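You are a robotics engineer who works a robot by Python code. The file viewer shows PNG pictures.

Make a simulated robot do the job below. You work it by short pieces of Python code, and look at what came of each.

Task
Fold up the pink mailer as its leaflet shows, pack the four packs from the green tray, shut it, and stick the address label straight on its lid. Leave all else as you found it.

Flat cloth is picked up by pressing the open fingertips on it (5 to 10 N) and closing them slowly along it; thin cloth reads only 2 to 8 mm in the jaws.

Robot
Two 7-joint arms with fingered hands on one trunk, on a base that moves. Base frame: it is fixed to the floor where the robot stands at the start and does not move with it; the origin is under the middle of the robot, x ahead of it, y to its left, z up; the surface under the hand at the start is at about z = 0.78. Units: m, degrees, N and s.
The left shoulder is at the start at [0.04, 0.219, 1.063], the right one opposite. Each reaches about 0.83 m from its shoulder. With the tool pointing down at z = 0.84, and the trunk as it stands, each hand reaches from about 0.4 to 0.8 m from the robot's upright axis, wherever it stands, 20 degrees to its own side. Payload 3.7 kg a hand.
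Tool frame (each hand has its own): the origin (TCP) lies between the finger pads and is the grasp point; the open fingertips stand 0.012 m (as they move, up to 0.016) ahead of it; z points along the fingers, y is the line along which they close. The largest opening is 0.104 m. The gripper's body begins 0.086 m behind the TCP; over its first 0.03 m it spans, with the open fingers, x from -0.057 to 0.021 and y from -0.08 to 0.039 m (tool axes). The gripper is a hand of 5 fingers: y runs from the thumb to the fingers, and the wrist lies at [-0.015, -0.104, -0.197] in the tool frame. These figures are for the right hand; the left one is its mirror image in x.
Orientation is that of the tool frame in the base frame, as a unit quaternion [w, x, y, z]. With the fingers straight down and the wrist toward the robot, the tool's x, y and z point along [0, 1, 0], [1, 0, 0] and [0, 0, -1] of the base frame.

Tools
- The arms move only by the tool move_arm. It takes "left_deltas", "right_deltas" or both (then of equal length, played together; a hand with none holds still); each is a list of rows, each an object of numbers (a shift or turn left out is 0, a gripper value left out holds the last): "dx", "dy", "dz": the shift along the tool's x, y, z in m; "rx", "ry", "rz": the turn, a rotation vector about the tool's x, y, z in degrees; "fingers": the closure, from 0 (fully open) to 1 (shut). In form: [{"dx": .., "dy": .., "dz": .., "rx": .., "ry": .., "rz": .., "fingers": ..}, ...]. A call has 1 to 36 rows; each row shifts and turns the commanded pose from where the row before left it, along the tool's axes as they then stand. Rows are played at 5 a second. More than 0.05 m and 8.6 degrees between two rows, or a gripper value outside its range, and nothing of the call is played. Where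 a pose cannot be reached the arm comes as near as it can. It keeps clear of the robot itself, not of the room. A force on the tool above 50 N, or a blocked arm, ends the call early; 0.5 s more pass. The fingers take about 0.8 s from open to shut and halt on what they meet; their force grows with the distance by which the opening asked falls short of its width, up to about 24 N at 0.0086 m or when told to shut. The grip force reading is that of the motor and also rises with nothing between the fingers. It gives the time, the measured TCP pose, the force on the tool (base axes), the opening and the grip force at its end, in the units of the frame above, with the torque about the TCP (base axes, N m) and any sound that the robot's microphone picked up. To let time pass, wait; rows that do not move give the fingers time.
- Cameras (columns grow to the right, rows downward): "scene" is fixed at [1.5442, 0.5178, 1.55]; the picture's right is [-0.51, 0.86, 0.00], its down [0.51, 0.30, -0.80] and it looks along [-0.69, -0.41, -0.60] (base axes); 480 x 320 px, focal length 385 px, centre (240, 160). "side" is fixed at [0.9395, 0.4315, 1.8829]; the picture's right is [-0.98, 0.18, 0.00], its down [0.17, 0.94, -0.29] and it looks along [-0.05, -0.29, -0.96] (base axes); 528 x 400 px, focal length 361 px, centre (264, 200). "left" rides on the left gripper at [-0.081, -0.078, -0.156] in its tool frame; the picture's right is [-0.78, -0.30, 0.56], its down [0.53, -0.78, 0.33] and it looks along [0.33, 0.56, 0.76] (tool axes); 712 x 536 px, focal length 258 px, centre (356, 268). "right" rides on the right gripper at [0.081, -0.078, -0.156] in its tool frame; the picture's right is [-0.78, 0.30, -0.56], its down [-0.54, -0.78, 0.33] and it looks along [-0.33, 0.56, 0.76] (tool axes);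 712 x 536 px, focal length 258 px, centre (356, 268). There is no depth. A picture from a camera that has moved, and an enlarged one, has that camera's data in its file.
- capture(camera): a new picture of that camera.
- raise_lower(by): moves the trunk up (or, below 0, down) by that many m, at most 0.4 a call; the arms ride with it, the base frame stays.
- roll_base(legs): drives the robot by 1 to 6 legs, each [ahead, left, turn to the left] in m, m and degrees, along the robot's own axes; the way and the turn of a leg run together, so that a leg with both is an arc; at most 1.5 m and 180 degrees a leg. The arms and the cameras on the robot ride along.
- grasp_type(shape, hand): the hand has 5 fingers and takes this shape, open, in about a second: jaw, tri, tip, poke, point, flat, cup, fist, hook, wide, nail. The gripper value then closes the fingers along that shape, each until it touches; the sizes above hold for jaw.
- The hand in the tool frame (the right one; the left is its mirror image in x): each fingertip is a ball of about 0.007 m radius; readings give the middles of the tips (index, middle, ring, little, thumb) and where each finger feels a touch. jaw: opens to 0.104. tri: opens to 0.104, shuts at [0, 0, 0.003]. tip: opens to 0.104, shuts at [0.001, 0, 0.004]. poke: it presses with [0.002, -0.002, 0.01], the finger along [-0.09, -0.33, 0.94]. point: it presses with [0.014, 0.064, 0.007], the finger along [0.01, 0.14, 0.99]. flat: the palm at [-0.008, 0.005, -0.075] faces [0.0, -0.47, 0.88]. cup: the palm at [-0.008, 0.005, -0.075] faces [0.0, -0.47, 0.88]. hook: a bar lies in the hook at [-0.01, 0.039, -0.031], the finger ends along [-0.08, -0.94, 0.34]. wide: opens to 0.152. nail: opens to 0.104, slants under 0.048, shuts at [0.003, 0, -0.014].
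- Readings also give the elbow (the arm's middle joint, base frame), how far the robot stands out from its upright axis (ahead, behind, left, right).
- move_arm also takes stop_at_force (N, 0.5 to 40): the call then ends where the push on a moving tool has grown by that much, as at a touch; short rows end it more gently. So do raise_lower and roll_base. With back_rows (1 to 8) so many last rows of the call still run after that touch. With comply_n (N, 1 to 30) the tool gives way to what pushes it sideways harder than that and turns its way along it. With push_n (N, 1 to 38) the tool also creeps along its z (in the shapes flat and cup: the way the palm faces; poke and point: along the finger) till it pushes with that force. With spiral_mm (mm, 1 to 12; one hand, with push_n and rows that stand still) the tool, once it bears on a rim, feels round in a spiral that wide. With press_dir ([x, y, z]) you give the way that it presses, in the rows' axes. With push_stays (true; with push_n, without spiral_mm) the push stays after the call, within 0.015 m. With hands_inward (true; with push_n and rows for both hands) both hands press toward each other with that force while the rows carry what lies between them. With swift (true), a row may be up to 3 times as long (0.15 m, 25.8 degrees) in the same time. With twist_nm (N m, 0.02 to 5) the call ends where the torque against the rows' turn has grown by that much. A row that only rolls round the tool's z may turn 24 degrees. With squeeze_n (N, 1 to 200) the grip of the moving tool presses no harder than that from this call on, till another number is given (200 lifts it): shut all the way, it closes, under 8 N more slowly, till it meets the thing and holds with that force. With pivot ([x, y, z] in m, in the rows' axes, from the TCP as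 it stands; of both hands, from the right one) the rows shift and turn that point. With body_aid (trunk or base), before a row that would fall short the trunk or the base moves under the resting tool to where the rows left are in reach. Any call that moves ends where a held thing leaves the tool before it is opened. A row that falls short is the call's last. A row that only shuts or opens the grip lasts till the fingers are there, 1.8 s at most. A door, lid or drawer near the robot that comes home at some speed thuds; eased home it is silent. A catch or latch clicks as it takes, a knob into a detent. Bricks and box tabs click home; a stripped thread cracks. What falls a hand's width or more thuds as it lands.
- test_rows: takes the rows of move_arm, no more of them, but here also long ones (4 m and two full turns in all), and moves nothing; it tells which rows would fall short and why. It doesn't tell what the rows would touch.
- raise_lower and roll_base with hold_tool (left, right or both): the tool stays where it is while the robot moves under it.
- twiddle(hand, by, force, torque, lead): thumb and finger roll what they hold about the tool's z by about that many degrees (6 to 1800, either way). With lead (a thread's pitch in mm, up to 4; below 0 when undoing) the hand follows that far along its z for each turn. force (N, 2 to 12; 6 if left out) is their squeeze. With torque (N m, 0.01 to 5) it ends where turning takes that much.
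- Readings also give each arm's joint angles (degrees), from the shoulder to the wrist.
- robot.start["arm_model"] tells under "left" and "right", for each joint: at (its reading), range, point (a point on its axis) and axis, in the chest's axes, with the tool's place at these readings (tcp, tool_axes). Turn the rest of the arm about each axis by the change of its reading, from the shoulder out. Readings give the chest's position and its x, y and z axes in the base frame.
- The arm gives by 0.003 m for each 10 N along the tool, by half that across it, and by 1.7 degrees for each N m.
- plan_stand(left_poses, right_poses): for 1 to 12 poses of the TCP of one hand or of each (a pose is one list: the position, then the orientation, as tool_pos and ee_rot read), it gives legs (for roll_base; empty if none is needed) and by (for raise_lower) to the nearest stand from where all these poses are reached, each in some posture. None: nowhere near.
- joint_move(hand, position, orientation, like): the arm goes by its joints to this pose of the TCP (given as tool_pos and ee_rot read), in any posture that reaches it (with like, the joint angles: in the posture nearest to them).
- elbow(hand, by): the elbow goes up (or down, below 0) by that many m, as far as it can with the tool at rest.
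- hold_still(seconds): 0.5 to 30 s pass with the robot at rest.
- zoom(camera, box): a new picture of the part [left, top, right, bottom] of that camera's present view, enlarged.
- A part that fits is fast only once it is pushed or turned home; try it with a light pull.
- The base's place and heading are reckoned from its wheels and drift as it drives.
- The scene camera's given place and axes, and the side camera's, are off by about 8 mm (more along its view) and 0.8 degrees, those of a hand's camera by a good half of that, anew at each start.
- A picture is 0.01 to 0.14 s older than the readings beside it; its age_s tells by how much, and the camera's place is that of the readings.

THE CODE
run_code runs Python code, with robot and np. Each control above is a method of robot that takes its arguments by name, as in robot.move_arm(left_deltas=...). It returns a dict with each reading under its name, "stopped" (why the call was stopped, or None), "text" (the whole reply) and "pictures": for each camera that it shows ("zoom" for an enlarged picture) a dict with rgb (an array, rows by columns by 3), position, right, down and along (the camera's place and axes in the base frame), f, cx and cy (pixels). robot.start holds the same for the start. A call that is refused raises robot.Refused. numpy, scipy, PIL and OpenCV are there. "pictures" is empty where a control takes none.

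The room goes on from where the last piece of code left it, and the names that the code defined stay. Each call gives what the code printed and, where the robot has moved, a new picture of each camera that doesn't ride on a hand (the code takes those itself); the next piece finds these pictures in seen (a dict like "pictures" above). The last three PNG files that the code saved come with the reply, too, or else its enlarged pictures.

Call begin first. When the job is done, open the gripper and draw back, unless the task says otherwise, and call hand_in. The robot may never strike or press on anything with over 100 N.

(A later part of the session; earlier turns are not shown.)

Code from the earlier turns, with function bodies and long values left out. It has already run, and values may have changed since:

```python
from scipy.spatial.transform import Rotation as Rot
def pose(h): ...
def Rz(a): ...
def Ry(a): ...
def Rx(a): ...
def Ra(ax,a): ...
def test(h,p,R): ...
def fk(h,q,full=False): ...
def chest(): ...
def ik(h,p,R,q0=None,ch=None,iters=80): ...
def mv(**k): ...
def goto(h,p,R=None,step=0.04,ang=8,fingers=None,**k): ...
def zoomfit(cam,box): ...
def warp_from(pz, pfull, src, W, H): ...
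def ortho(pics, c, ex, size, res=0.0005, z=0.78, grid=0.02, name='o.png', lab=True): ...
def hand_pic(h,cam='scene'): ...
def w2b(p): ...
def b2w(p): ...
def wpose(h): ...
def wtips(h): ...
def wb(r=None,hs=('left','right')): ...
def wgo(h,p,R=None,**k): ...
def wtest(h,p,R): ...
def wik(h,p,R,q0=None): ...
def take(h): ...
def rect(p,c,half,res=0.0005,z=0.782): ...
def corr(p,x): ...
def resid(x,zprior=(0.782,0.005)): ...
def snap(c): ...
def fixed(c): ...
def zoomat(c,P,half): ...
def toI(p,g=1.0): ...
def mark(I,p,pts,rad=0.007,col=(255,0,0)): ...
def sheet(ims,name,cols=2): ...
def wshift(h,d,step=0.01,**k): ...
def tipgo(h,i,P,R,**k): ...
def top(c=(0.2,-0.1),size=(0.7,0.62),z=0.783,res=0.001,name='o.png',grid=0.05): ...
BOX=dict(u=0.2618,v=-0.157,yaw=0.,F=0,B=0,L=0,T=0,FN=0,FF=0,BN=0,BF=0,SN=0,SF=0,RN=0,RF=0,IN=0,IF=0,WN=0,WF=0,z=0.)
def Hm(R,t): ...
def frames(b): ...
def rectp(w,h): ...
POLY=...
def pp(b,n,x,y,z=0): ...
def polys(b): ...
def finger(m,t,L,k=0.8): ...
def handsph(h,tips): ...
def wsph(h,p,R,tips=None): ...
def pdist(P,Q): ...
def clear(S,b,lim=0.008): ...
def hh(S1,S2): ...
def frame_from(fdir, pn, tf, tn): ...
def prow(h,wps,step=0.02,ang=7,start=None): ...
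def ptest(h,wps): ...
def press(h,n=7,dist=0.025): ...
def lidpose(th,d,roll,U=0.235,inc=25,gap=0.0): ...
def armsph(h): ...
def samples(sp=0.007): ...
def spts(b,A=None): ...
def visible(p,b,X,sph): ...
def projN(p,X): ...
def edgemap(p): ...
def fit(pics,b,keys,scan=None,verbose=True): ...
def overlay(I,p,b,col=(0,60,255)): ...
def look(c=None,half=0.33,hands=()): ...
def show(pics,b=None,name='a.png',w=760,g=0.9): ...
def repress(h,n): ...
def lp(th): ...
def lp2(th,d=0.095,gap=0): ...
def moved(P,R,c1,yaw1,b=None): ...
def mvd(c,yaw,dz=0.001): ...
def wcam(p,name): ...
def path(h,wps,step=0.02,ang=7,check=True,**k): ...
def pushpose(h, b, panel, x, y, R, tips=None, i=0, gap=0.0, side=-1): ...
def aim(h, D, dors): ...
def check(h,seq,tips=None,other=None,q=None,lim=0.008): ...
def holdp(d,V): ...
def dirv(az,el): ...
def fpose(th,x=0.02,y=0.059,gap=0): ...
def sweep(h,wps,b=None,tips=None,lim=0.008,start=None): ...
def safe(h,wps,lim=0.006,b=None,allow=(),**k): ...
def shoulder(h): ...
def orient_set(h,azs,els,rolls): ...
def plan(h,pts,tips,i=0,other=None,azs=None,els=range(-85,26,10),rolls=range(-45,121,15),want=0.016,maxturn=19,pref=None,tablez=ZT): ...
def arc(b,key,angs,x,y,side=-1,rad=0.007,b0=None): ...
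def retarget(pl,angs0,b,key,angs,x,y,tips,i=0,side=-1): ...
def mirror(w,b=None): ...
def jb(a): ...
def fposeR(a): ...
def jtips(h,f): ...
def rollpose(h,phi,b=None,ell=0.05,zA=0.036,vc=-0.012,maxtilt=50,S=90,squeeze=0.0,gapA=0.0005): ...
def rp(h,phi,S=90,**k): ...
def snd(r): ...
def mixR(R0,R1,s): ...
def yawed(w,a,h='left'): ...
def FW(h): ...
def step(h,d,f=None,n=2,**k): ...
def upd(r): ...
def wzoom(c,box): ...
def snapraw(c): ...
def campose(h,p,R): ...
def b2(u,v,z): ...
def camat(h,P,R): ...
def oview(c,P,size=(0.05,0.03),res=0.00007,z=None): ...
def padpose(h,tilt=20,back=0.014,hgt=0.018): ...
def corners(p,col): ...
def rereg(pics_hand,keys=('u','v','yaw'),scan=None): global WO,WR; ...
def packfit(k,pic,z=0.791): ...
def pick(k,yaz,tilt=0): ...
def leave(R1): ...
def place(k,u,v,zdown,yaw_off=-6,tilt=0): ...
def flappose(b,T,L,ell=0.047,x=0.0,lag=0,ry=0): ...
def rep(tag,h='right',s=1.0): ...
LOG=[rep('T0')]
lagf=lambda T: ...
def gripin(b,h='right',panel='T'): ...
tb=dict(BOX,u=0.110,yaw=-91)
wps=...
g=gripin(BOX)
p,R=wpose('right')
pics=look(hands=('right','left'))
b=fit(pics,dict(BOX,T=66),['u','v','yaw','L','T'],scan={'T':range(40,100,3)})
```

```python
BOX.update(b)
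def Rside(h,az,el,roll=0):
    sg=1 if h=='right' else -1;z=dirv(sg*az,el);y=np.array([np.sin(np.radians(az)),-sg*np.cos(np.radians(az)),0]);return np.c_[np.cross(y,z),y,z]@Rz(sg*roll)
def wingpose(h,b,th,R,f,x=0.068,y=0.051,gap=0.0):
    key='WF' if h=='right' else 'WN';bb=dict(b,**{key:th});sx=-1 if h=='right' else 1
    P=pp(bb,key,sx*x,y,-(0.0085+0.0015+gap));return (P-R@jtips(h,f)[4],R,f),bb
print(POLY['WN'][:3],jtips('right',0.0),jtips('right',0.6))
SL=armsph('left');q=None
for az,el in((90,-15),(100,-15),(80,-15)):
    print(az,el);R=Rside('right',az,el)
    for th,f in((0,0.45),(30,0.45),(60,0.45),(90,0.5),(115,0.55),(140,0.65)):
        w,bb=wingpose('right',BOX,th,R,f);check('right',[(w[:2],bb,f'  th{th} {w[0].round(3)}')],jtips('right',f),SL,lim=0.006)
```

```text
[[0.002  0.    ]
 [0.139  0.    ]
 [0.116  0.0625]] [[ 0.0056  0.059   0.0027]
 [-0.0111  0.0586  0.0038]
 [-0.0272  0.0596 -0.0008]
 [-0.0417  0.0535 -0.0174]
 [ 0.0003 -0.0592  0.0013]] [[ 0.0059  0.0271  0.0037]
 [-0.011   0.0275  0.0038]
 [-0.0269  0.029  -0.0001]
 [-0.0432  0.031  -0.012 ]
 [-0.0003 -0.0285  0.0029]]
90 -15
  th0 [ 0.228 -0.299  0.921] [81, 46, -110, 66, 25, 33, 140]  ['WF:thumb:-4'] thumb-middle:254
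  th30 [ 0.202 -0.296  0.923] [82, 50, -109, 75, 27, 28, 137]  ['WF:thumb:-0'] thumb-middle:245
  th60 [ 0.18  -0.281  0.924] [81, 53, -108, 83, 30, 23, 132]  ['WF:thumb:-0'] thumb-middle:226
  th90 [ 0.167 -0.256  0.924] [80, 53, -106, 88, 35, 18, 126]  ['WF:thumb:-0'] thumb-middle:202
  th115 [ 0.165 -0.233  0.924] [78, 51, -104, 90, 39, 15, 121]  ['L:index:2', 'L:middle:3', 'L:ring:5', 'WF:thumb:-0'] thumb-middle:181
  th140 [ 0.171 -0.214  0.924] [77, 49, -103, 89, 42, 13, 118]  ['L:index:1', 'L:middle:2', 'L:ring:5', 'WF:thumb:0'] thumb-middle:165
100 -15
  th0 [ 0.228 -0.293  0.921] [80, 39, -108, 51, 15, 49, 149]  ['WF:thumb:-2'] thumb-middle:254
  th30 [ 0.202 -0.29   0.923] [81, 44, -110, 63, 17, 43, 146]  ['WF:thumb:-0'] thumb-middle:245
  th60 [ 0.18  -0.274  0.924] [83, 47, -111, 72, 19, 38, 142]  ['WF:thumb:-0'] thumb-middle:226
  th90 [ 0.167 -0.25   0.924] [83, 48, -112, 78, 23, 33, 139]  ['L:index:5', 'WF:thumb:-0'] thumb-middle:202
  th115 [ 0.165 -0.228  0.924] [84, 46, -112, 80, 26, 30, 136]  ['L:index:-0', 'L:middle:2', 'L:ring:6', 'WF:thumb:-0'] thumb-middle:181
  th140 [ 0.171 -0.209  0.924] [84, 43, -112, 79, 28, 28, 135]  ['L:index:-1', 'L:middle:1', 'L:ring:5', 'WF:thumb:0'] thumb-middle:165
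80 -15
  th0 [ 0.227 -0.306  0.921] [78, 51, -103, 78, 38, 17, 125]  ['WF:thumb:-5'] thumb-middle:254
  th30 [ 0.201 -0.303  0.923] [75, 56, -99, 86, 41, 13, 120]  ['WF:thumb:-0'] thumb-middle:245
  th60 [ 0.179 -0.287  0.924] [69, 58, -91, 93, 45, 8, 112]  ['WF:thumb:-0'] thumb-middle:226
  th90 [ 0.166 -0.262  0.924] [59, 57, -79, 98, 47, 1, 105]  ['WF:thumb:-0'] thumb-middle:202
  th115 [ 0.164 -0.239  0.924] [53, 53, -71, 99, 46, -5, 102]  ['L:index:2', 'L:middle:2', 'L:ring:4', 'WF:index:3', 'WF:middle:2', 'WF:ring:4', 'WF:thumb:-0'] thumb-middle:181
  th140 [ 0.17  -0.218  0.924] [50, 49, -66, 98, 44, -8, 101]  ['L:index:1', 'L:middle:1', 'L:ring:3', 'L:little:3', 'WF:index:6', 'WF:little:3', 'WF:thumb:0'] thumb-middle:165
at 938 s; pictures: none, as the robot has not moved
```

```python
RS=Rside('right',95,-15)
w0,_=wingpose('right',BOX,0,RS,0.45,gap=0.014)
p,R=wpose('right')
r=safe('right',[(np.array([0.09,-0.28,1.04]),mixR(R,RS,0.3),0.45),(np.array([0.17,-0.38,0.98]),mixR(R,RS,0.8)),(w0[0]+[0,-0.06,0.005],RS),(w0[0],RS)],lim=0.004);wb(r,('right',))
r=repress('left',27)
r=path('right',[wingpose('right',BOX,th,RS,0.45)[0][:2] for th in(0,12,25,38,52)],step=0.004);rep('th52')
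pics=look(hands=('right','left'));b=fit(pics,dict(BOX,WF=45),['u','v','yaw','L','T','WF'],scan={'WF':range(10,70,3)});show(pics,b,'a.png');wb()
```

```text
t 941.6 stopped: None
  right [ 0.2415 -0.2956  0.921 ] y [ 1.    0.09 -0.01] z [-0.09  0.96 -0.26] F [-0.3 -0.1  0.4] gap 0.0574 grip 0.1 J [78, 42, -101, 56, 8, 41, 153]
  >> left_touch: [[-0.0118, 0.0826, -0.0294], [0.0108, 0.0831, -0.0285], [0.0321, 0.0851, -0.0271], -, -]
th52 F [ 2.4 -1.8  0.2] M [-0.021  0.006  0.06 ] p [ 0.1863 -0.2838  0.922 ] gap 0.0579 grip 0.0 Fo [-0.3 -1.5 27.5]
fit {'u': 0.1053, 'v': -0.1329, 'yaw': -92.1, 'L': 14.4, 'T': 60.3, 'WF': 23.6}
t 948.1 stopped: None
  left [0.0971 0.0403 0.79  ] y [ 0.02 -0.91  0.41] z [ 0.04 -0.41 -0.91] F [-0.3 -1.5 27.5] gap 0.0961 grip 0.0 J [59, 48, -74, 71, 137, -62, -93]
  right [ 0.1863 -0.2838  0.922 ] y [ 1.    0.09 -0.  ] z [-0.09  0.96 -0.26] F [ 2.  -1.8 -0.6] gap 0.0579 grip 0.0 J [77, 52, -99, 77, 8, 30, 150]
  >> left_touch: [[-0.0115, 0.0836, -0.0328], [0.011, 0.0839, -0.0313], [0.0327, 0.0848, -0.0292], -, -]
  >> right_touch: [-, -, -, -, [0.0038, -0.0419, 0.0123]]
at 948 s; pictures: scene, side, a.png
```

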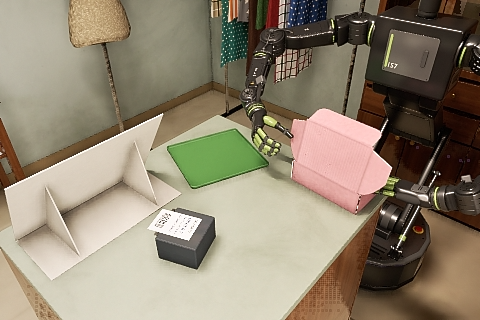

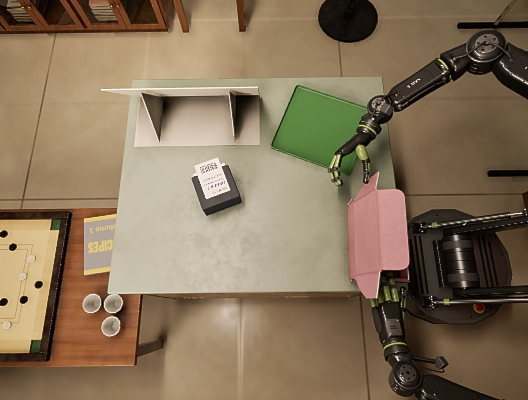

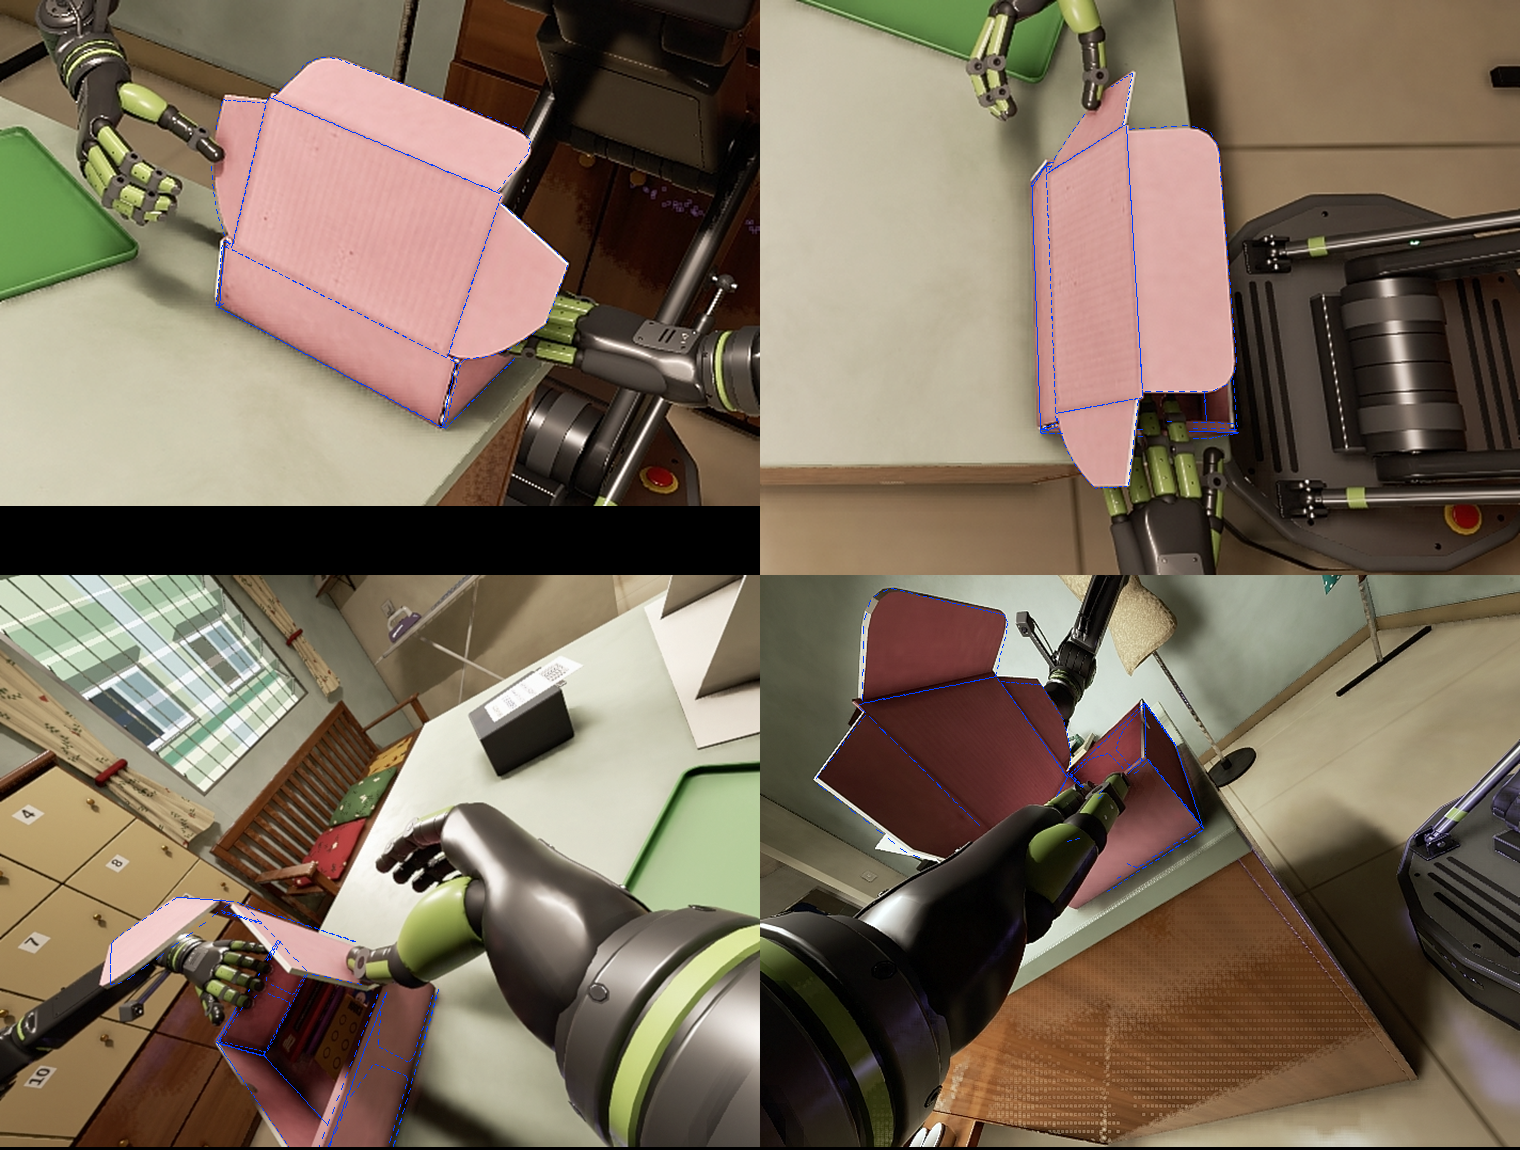

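```python
BOX.update(b)
def contact(h,b):
    key='WF' if h=='right' else 'WN';F=frames(b)[key];t=wtips(h)[4];c=F[:3,:3].T@(t-F[:3,3]);FL=frames(b)['L'];f=[(FL[:3,:3].T@(x-FL[:3,3])).round(4).tolist() for x in wtips(h)[:3]]
    print('thumb in wing',c.round(4),'fingers in lid',f);return c
c=contact('right',BOX)
wps=[wingpose('right',dict(BOX,L=L),th,RS,0.45,x=0.072,y=y)[0][:2] for th,L,y in((40,14,0.043),(55,14,0.045),(70,13,0.046),(88,12,0.046))]
print([w[0].round(3) for w in wps])
r=path('right',wps,step=0.004);rep('th88')
pics=look(hands=('right','left'));b=fit(pics,dict(BOX,WF=85),['u','v','yaw','L','T','WF'],scan={'WF':range(50,110,3),'L':range(0,30,2)});show(pics,b,'a.png');wb();contact('right',b)
```

```text
thumb in wing [-0.0724  0.0442 -0.0066] fingers in lid [[0.1383, 0.0629, -0.0583], [0.1425, 0.0463, -0.0564], [0.1505, 0.031, -0.0533]]
[array([ 0.18 , -0.279,  0.92 ]), array([ 0.169, -0.274,  0.918]), array([ 0.162, -0.265,  0.917]), array([ 0.158, -0.251,  0.917])]
th88 F [ 0.4 -1.8  0.7] M [-0.017  0.038  0.06 ] p [ 0.1571 -0.2506  0.918 ] gap 0.0577 grip 0.0 Fo [-0.2 -1.1 25.6]
fit {'u': 0.1065, 'v': -0.1332, 'yaw': -92.2, 'L': 10.0, 'T': 62.3, 'WF': 85.7}
t 952.5 stopped: None
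  left [0.0969 0.0411 0.7901] y [ 0.02 -0.92  0.4 ] z [ 0.04 -0.4  -0.92] F [-0.2 -1.1 25.6] gap 0.0 grip 0.0 J [59, 47, -74, 71, 137, -62, -92]
  right [ 0.1571 -0.2506  0.918 ] y [ 1.    0.09 -0.  ] z [-0.08  0.96 -0.26] F [ 0.7 -2.   0.5] gap 0.0577 grip 0.0 J [74, 54, -97, 87, 10, 22, 146]
  >> left_touch: [[-0.0122, 0.0843, -0.0333], [0.0099, 0.0852, -0.0321], [0.0321, 0.0852, -0.0311], -, -]
  >> right_touch: [-, -, -, -, [0.0038, -0.0408, 0.013]]
thumb in wing [-0.0723  0.0507 -0.0071] fingers in lid [[0.1059, 0.0675, -0.0217], [0.11, 0.0509, -0.021], [0.118, 0.0353, -0.0191]]
at 952 s; pictures: scene, side, a.png
```

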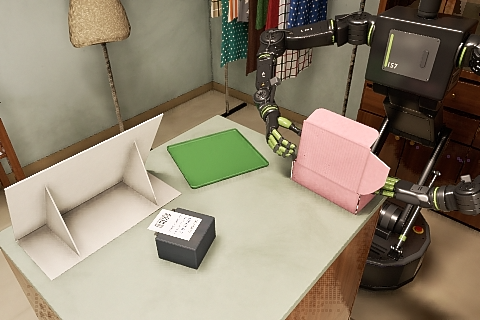

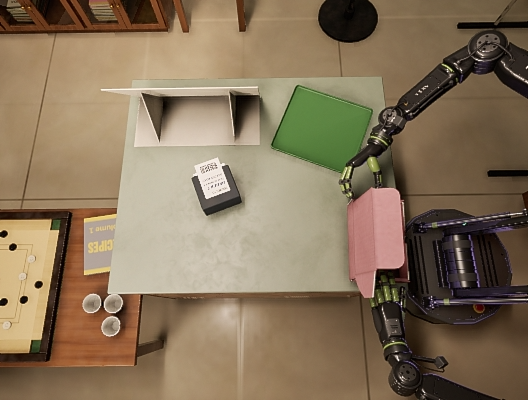

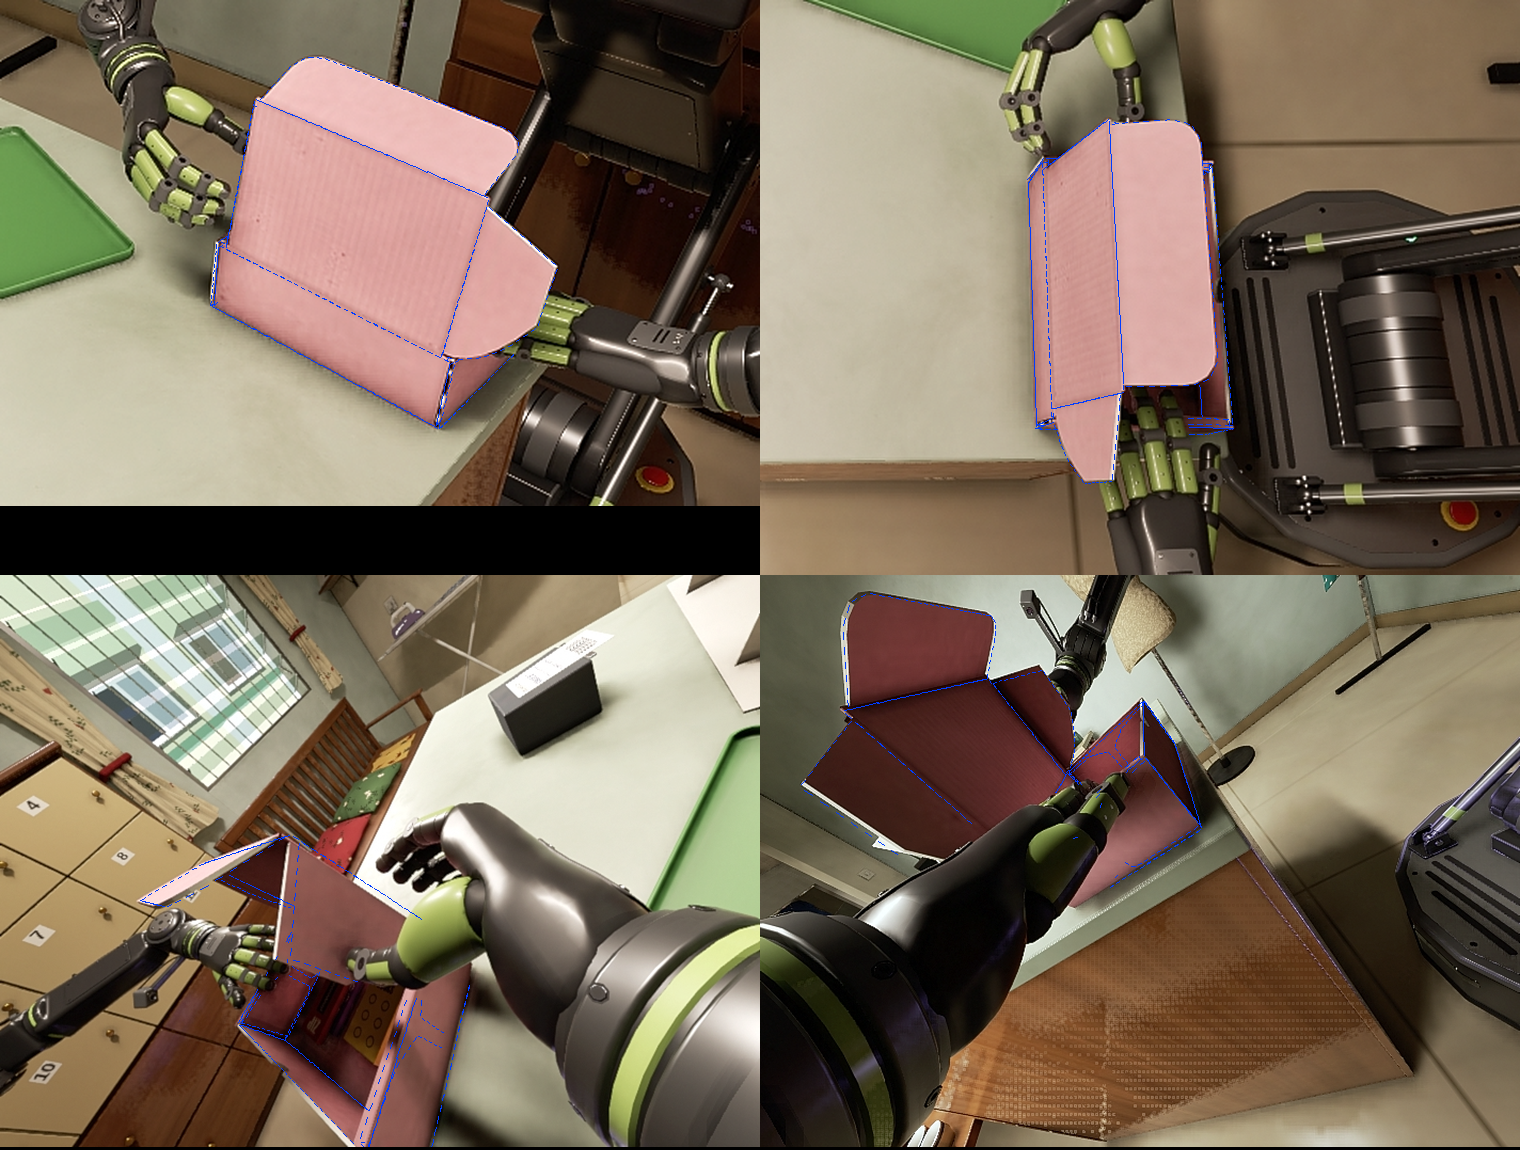

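```python
BOX.update(b)
wps=[wingpose('right',dict(BOX,L=L),th,RS,f,x=0.072,y=y,gap=-0.002)[0] for th,L,y,f in((100,8,0.049,0.51),(112,6,0.048,0.56),(124,5,0.048,0.61),(135,5,0.048,0.66))]
print([w[0].round(3) for w in wps])
r=path('right',wps,step=0.003);rep('th135')
pics=look(hands=('right','left'));b=fit(pics,dict(BOX,WF=130),['u','v','yaw','L','T','WF'],scan={'L':range(-10,30,2),'WF':range(100,160,3)});show(pics,b,'a.png');wb();contact('right',b)
```

```text
[array([ 0.157, -0.239,  0.921]), array([ 0.159, -0.23 ,  0.923]), array([ 0.161, -0.22 ,  0.924]), array([ 0.163, -0.213,  0.924])]
th135 F [-0.4 -2.4  0.7] M [0.006 0.021 0.03 ] p [ 0.1618 -0.2123  0.9244] gap 0.0333 grip 0.2 Fo [-0.8 -0.  25. ]
fit {'u': 0.1065, 'v': -0.1301, 'yaw': -92.3, 'L': 1.4, 'T': 60.3, 'WF': 129.4}
t 957.0 stopped: None
  left [0.0967 0.0408 0.7887] y [ 0.03 -0.92  0.4 ] z [ 0.04 -0.4  -0.92] F [-0.8 -0.  25. ] gap 0.0958 grip 0.0 J [59, 48, -74, 71, 137, -62, -92]
  right [ 0.1618 -0.2123  0.9244] y [ 1.    0.08 -0.  ] z [-0.08  0.96 -0.26] F [ 0.5 -3.2  1.9] gap 0.0333 grip 0.2 J [74, 49, -96, 88, 11, 17, 146]
  >> left_touch: [[-0.0122, 0.0829, -0.0338], [0.0101, 0.0841, -0.0319], [0.0327, 0.0865, -0.0313], [0.0532, 0.0786, -0.0316], -]
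  >> right_touch: [-, -, [-0.0268, 0.0134, 0.001], -, [0.0011, -0.0191, 0.0077]]
thumb in wing [-0.0703  0.0507 -0.0082] fingers in lid [[0.0719, 0.0763, -0.0037], [0.0752, 0.06, -0.0047], [0.085, 0.0442, -0.0014]]
at 957 s; pictures: scene, side, a.png
```

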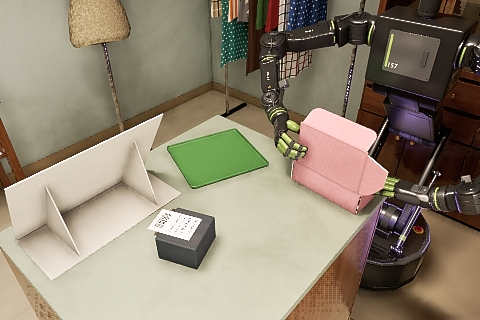

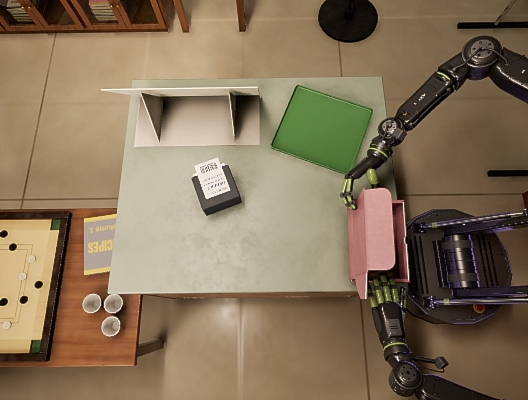

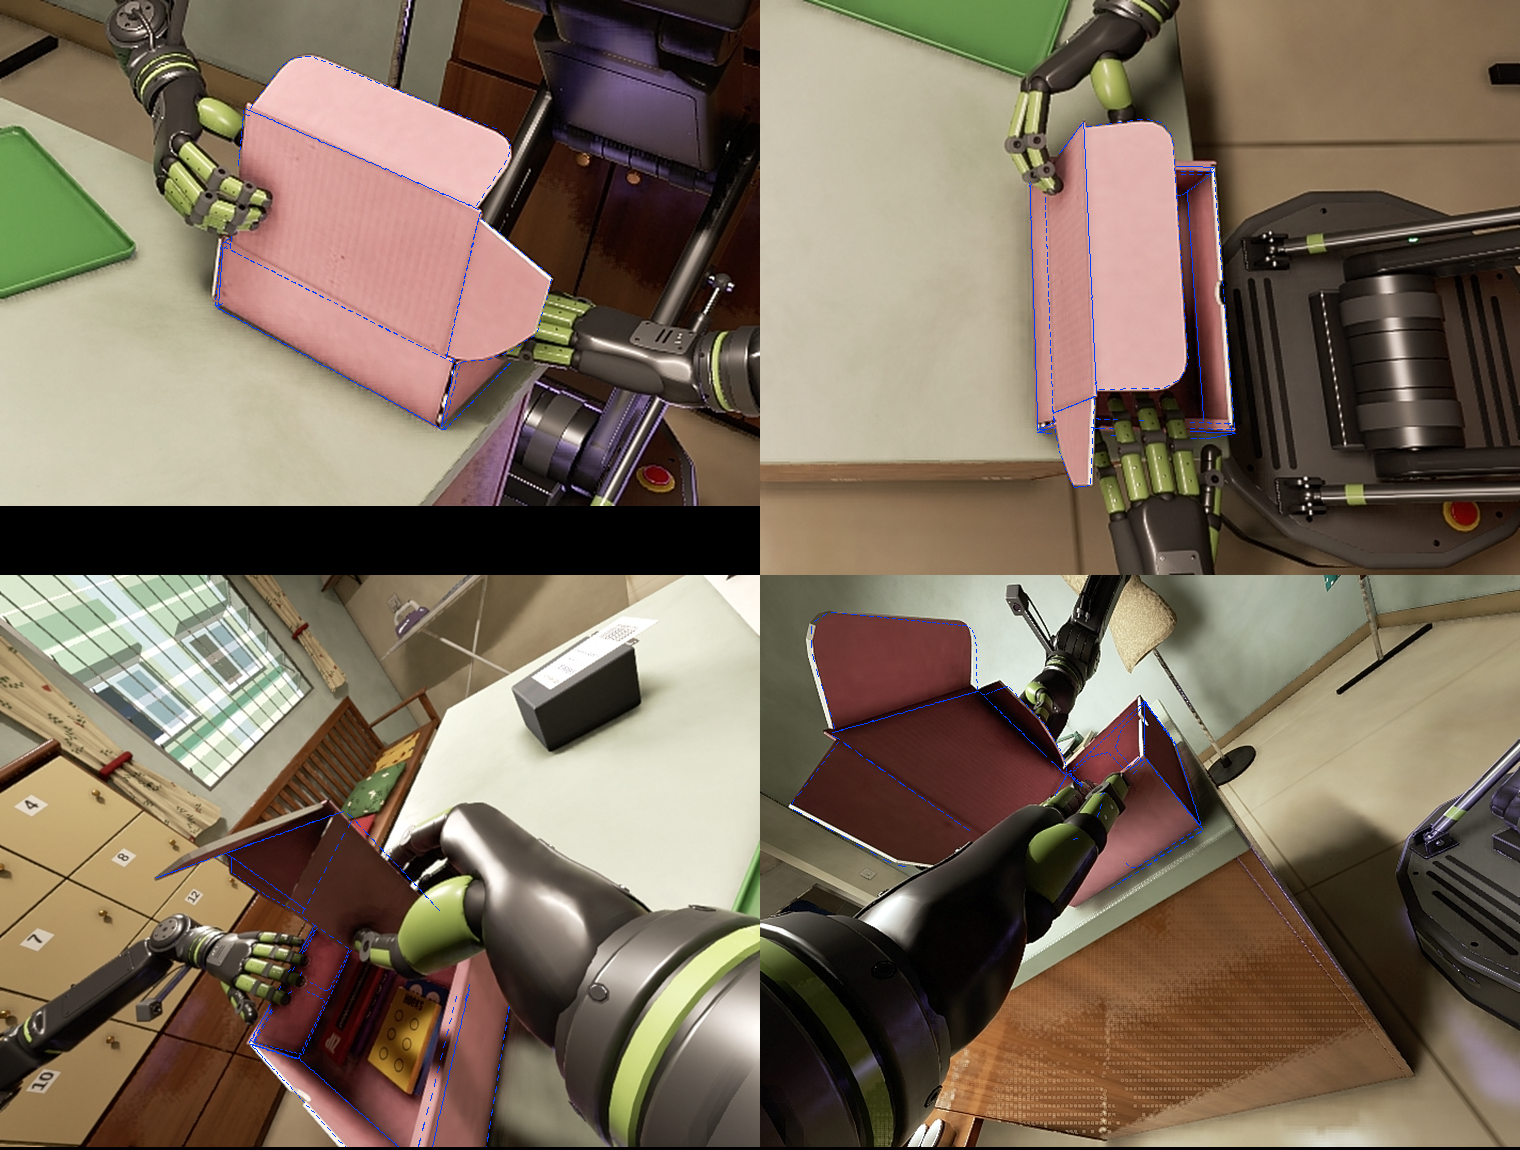

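```python
PK=wpose('right')
wps=[wingpose('right',dict(BOX,L=L),th,RS,f,x=0.072,y=y,gap=g)[0] for th,L,y,f,g in((124,4,0.048,0.60,-0.002),(110,4,0.048,0.54,-0.002),(95,4,0.048,0.48,0),(80,4,0.048,0.43,0.006))]
r=path('right',wps,step=0.003);rep('off')
pics=look(hands=('right','left'));b=fit(pics,dict(BOX,WF=90,L=3),['u','v','yaw','L','T','WF'],scan={'L':range(-10,30,2),'WF':range(70,120,2)});show(pics,b,'a.png');wb();contact('right',b)
for p in pics: fit([p],b,['u','v','yaw','L','WF'])
```

```text
off F [0.1 0.2 0.1] M [-0.008 -0.012  0.03 ] p [ 0.1708 -0.2631  0.9237] gap 0.0578 grip 0.1 Fo [-1.3 -3.1 27.7]
fit {'u': 0.1066, 'v': -0.1334, 'yaw': -92.2, 'L': 2.1, 'T': 63.5, 'WF': 89.1}
t 963.0 stopped: None
  left [0.0969 0.0379 0.7897] y [ 0.02 -0.91  0.41] z [ 0.03 -0.41 -0.91] F [-1.3 -3.1 27.7] gap 0.0 grip 0.0 J [59, 47, -74, 70, 137, -62, -92]
  right [ 0.1708 -0.2631  0.9237] y [1.   0.09 0.  ] z [-0.09  0.96 -0.26] F [-0.1 -0.7  0.5] gap 0.0578 grip 0.1 J [76, 52, -99, 82, 10, 26, 148]
  >> left_touch: [[-0.0111, 0.0826, -0.0325], [0.0109, 0.0838, -0.032], [0.0332, 0.0846, -0.0315], [0.0544, 0.0785, -0.0314], -]
thumb in wing [-0.0706  0.0461 -0.0229] fingers in lid [[0.1174, 0.0756, -0.027], [0.1216, 0.0587, -0.028], [0.1282, 0.0437, -0.0297]]
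fit {'u': 0.1057, 'v': -0.1337, 'yaw': -92.2, 'L': 1.6, 'WF': 98.9}
fit {'u': 0.1068, 'v': -0.1337, 'yaw': -92.2, 'L': 2.0, 'WF': 85.7}
fit {'u': 0.104, 'v': -0.1312, 'yaw': -93.2, 'L': 1.2, 'WF': 94.1}
fit {'u': 0.1067, 'v': -0.135, 'yaw': -92.1, 'L': 3.5, 'WF': 92.6}
at 963 s; pictures: scene, side, a.png
```

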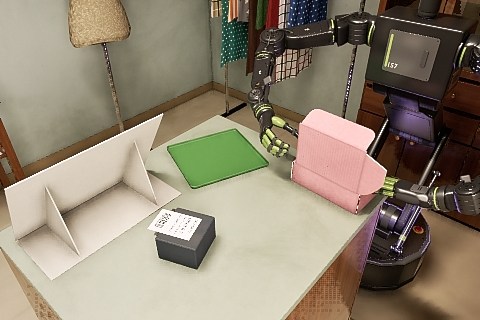

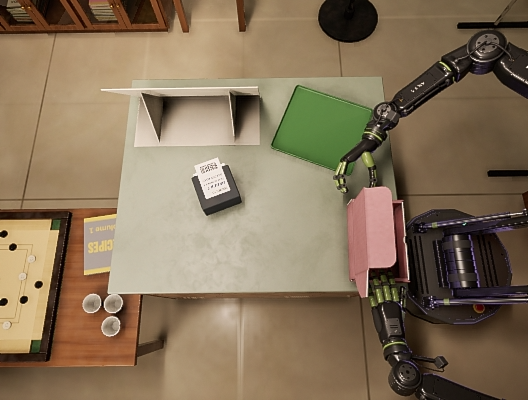

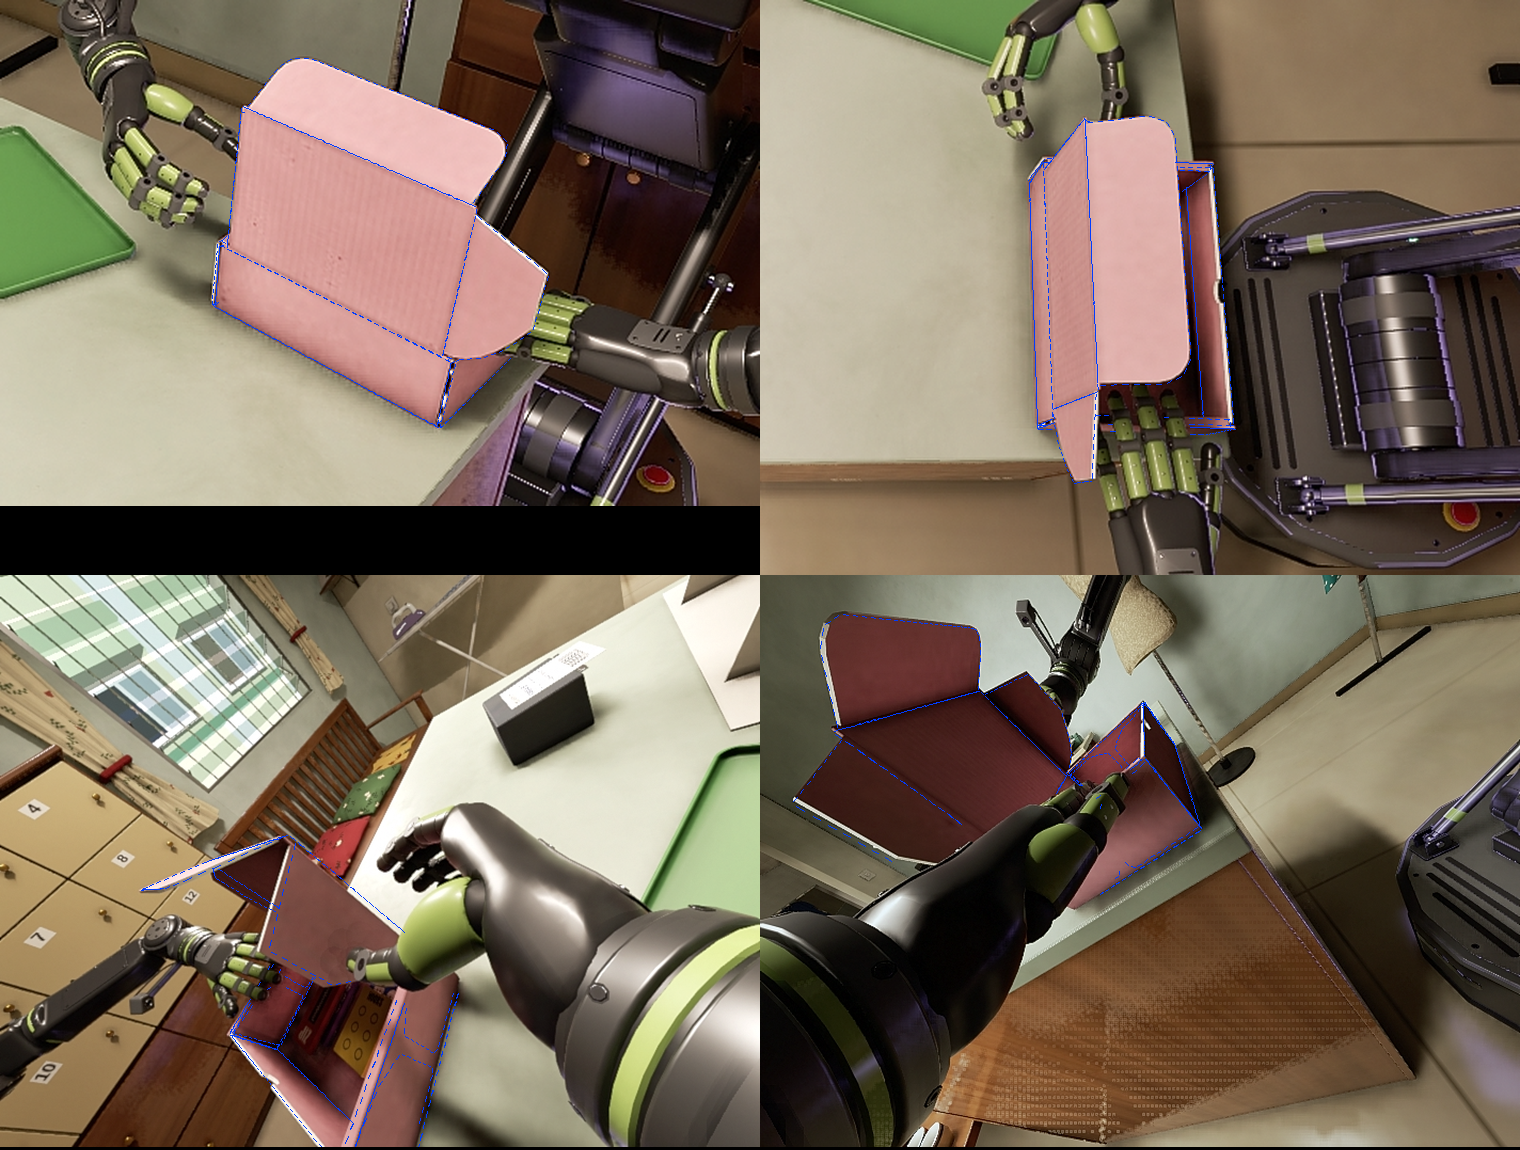

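```python
BOX.update(b);BOX['WF']=93
p,R=wpose('right');r=safe('right',[(p+[0,-0.06,0.01],R),(p+[-0.06,-0.12,0.03],R)],lim=0.003)
r=upd(robot.grasp_type(shape='flat',hand='right'))
pR,RR=padpose('right');dv=frames(BOX)['base'][:3,1]
for sh in(0.02,0.028,0.035):
    check('right',[((pR-dv*sh-[0,0,0.02],RR),dict(BOX,L=L),f'sh{sh} L{L}') for L in(0,16)],lim=0.008)
pR2=pR-dv*0.03
print(sweep('right',[(pR2+[0,-0.05,0.03],RR),(pR2,RR)]),ptest('right',[(pR2+[0,-0.05,0.03],RR),(pR2,RR)]))
```

```text
sh0.02 L0 [64, 55, -83, 83, -43, 55, 93]  ['FF:index:-2', 'FF:middle:4', 'SF:index:-4', 'SF:middle:-1', 'SF:ring:-5', 'SF:little:3', 'RF:index:-7', 'RF:middle:-4', 'RF:ring:-8', 'RF:little:3', 'IF:index:-5', 'IF:middle:-4', 'IF:ring:-5'] 
sh0.02 L16 [61, 54, -77, 83, -46, 57, 95]  ['FF:index:-2', 'FF:middle:4', 'SF:index:-4', 'SF:middle:-1', 'SF:ring:-5', 'SF:little:3', 'RF:index:-7', 'RF:middle:-4', 'RF:ring:-8', 'RF:little:3', 'IF:index:-5', 'IF:middle:-4', 'IF:ring:-5'] 
sh0.028 L0 [64, 56, -83, 85, -43, 54, 94]  ['FF:index:-3', 'FF:middle:3', 'FF:ring:5', 'SF:index:-4', 'SF:middle:-1', 'SF:ring:-5', 'SF:little:3', 'RF:index:-7', 'RF:middle:-4', 'RF:ring:-8', 'RF:little:3', 'IF:index:-5', 'IF:middle:-4', 'IF:ring:-5'] 
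sh0.028 L16 [60, 56, -77, 85, -47, 56, 96]  ['FF:index:-3', 'FF:middle:3', 'FF:ring:5', 'SF:index:-4', 'SF:middle:-1', 'SF:ring:-5', 'SF:little:3', 'RF:index:-7', 'RF:middle:-4', 'RF:ring:-8', 'RF:little:3', 'IF:index:-5', 'IF:middle:-4', 'IF:ring:-5'] 
sh0.035 L0 [64, 57, -83, 87, -43, 53, 94]  ['F:index:4', 'FF:index:-3', 'FF:middle:2', 'FF:ring:1', 'SF:index:-4', 'SF:middle:-1', 'SF:ring:-5', 'SF:little:3', 'RF:index:-7', 'RF:middle:-4', 'RF:ring:-8', 'RF:little:3', 'IF:index:-5', 'IF:middle:-4', 'IF:ring:-5'] 
sh0.035 L16 [59, 57, -77, 87, -47, 55, 96]  ['F:index:4', 'FF:index:-3', 'FF:middle:2', 'FF:ring:1', 'SF:index:-4', 'SF:middle:-1', 'SF:ring:-5', 'SF:little:3', 'RF:index:-7', 'RF:middle:-4', 'RF:ring:-8', 'RF:little:3', 'IF:index:-5', 'IF:middle:-4', 'IF:ring:-5'] 
({'RF:ring': (7.0, 1), 'IF:ring': (7.0, 1)}, 'middle-middle:169') every row is in reach
at 966 s; pictures: scene, side
```

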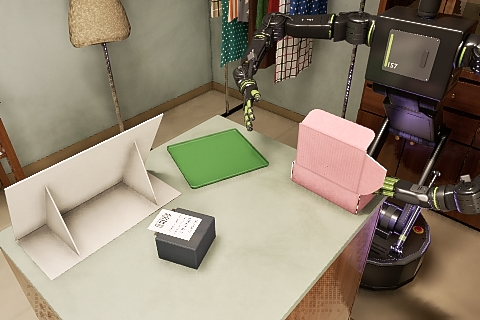

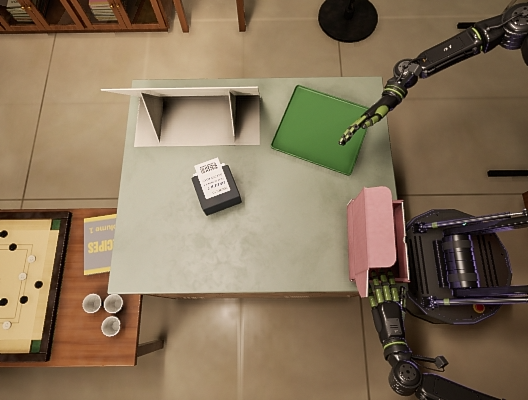

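```python
pR2=pR-dv*0.02
r=safe('right',[(pR2+[0,-0.05,0.03],RR),(pR2,RR)],lim=0.004);r=press('right',26);wb(r,('right',))
p,R=wpose('left');r=path('left',[(p+[0,0,0.012],R),(p+[-0.005,0.04,0.035],R),(p+[-0.03,0.12,0.07],R)],step=0.015)
r=upd(robot.grasp_type(shape='jaw',hand='left'));r=mv(left_deltas=[dict(fingers=0.45),{},{}])
pics=look(hands=('right','left'));b=fit(pics,BOX,['u','v','yaw','L','T','WF','WN']);show(pics,b,'a.png');wb();BOX.update(b)
LS=Rside('left',95+2*2.2*0,-15);w0,_=wingpose('left',BOX,0,LS,0.45,gap=0.014);p,R=wpose('left')
wl=[(np.array([0.17,0.15,0.93]),mixR(R,LS,0.7)),(w0[0]+[0,0.06,0.005],LS),(w0[0],LS)]
print(sweep('left',wl),ptest('left',wl))
check('left',[(wingpose('left',BOX,th,LS,f)[0][:2],dict(BOX,WN=th),f'th{th}') for th,f in((0,.45),(60,.45),(135,.66))],other=armsph('right'))
```

```text
t 973.2 stopped: None
  right [ 0.0632 -0.3139  0.7897] y [0.03 0.92 0.38] z [ 0.02  0.38 -0.92] F [-0.5  2.4 19.4] gap 0.0 grip 0.1 J [71, 54, -97, 81, -29, 52, 82]
  >> left_touch: [[-0.0117, 0.0825, -0.0324], [0.0107, 0.0846, -0.0314], [0.0334, 0.0865, -0.0313], [0.0537, 0.0791, -0.0318], -]
  >> right_touch: [[0.0126, 0.0895, -0.031], [-0.0101, 0.0896, -0.031], [-0.0317, 0.0897, -0.0313], -, -]
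fit {'u': 0.107, 'v': -0.1344, 'yaw': -91.9, 'L': 2.3, 'T': 62.7, 'WF': 85.3, 'WN': 2.8}
t 979.9 stopped: None
  left [0.0654 0.1597 0.8479] y [ 0.03 -0.94  0.34] z [ 0.02 -0.34 -0.94] F [-0.1 -0.4 -0.1] gap 0.0572 grip 0.1 J [62, 61, -71, 72, 138, -75, -92]
  right [ 0.064 -0.31   0.792] y [0.03 0.92 0.4 ] z [ 0.03  0.4  -0.92] F [-2.   3.8 26.3] gap 0.0958 grip 0.1 J [70, 54, -96, 81, -28, 52, 81]
  >> right_touch: [[0.0111, 0.086, -0.0288], [-0.0119, 0.0861, -0.0291], [-0.0319, 0.0857, -0.0294], -, -]
({}, 'thumb-middle:267') every row is in reach
th0 [46, 26, -20, 56, 104, -59, 7]  ['WN:thumb:-4'] thumb-middle:261
th60 [34, 25, -12, 75, 94, -59, 18]  ['WN:thumb:-0'] thumb-middle:229
th135 [31, 22, -16, 84, 87, -53, 26]  [] thumb-middle:168
at 980 s; pictures: scene, side, a.png
```

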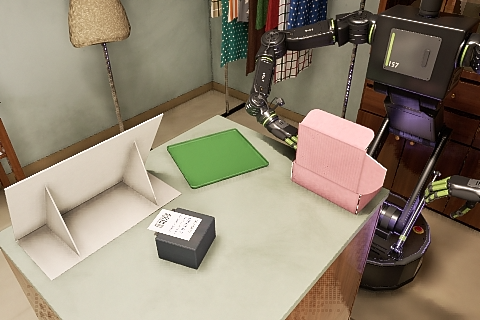

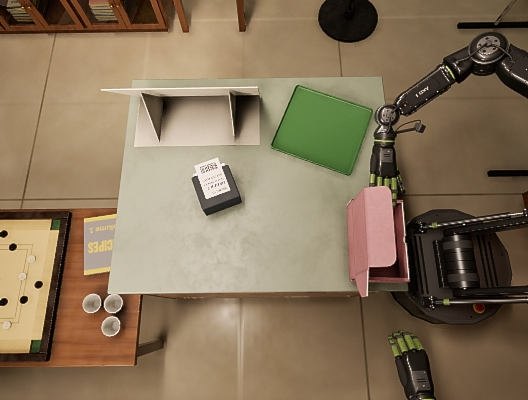

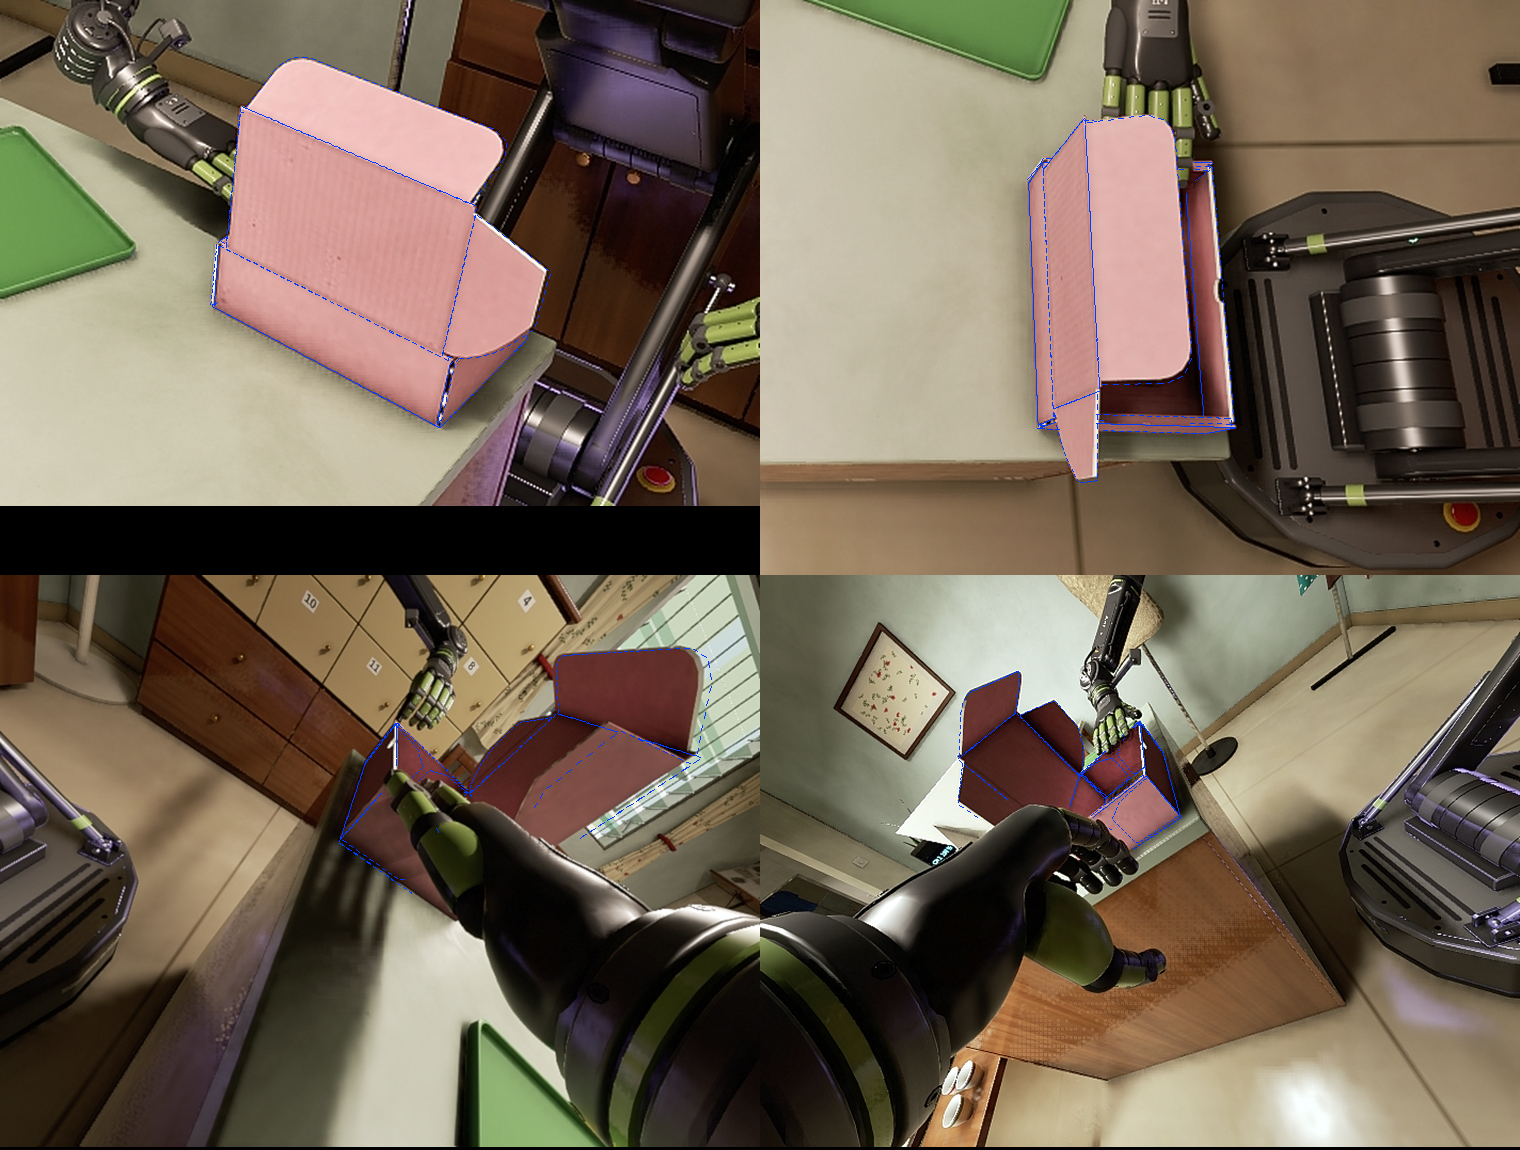

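```python
BOX['WF']=93;BOX['WN']=0
LS=Rside('left',97,-15);w0,_=wingpose('left',BOX,0,LS,0.45,gap=0.014);p,R=wpose('left')
r=safe('left',[(np.array([0.17,0.15,0.93]),mixR(R,LS,0.7)),(w0[0]+[0,0.06,0.005],LS),(w0[0],LS)],lim=0.004)
wps=[wingpose('left',dict(BOX,L=L),th,LS,0.45,x=0.071,y=y)[0][:2] for th,L,y in((0,2,0.049),(10,8,0.048),(25,13,0.046),(42,14,0.045),(56,14,0.045))]
r=path('left',wps,step=0.004);rep('th56','left')
pics=look(hands=('right','left'));b=fit(pics,dict(BOX,WN=50,L=14),['u','v','yaw','L','T','WN'],scan={'L':range(0,30,2),'WN':range(20,80,3)});show(pics,b,'a.png');wb();contact('left',b)
```

```text
th56 F [2.5 1.2 0.8] M [ 0.005  0.031 -0.1  ] p [0.1792 0.0046 0.9172] gap 0.0567 grip 0.1 Fo [-1.5  2.4 23.8]
fit {'u': 0.104, 'v': -0.1354, 'yaw': -91.1, 'L': 16.3, 'T': 61.8, 'WN': 46.3}
t 989.2 stopped: None
  left [0.1792 0.0046 0.9172] y [ 0.99 -0.12 -0.  ] z [-0.12 -0.96 -0.26] F [2.2 1.5 0. ] gap 0.0567 grip 0.1 J [49, 45, -52, 75, 135, -40, 3]
  right [ 0.064  -0.3119  0.7907] y [0.03 0.92 0.39] z [ 0.02  0.39 -0.92] F [-1.5  2.4 23.8] gap 0.0001 grip 0.0 J [71, 54, -96, 81, -29, 52, 82]
  >> left_touch: [-, -, -, -, [-0.0027, -0.0427, 0.0111]]
  >> right_touch: [[0.0122, 0.0867, -0.0313], -, [-0.0333, 0.0869, -0.0301], [-0.0541, 0.0788, -0.0323], -]
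thumb in wing [ 0.0726  0.0442 -0.0088] fingers in lid [[-0.1323, 0.0588, -0.0469], [-0.1365, 0.0437, -0.0413], [-0.1438, 0.0282, -0.0396]]
at 989 s; pictures: scene, side, a.png
```

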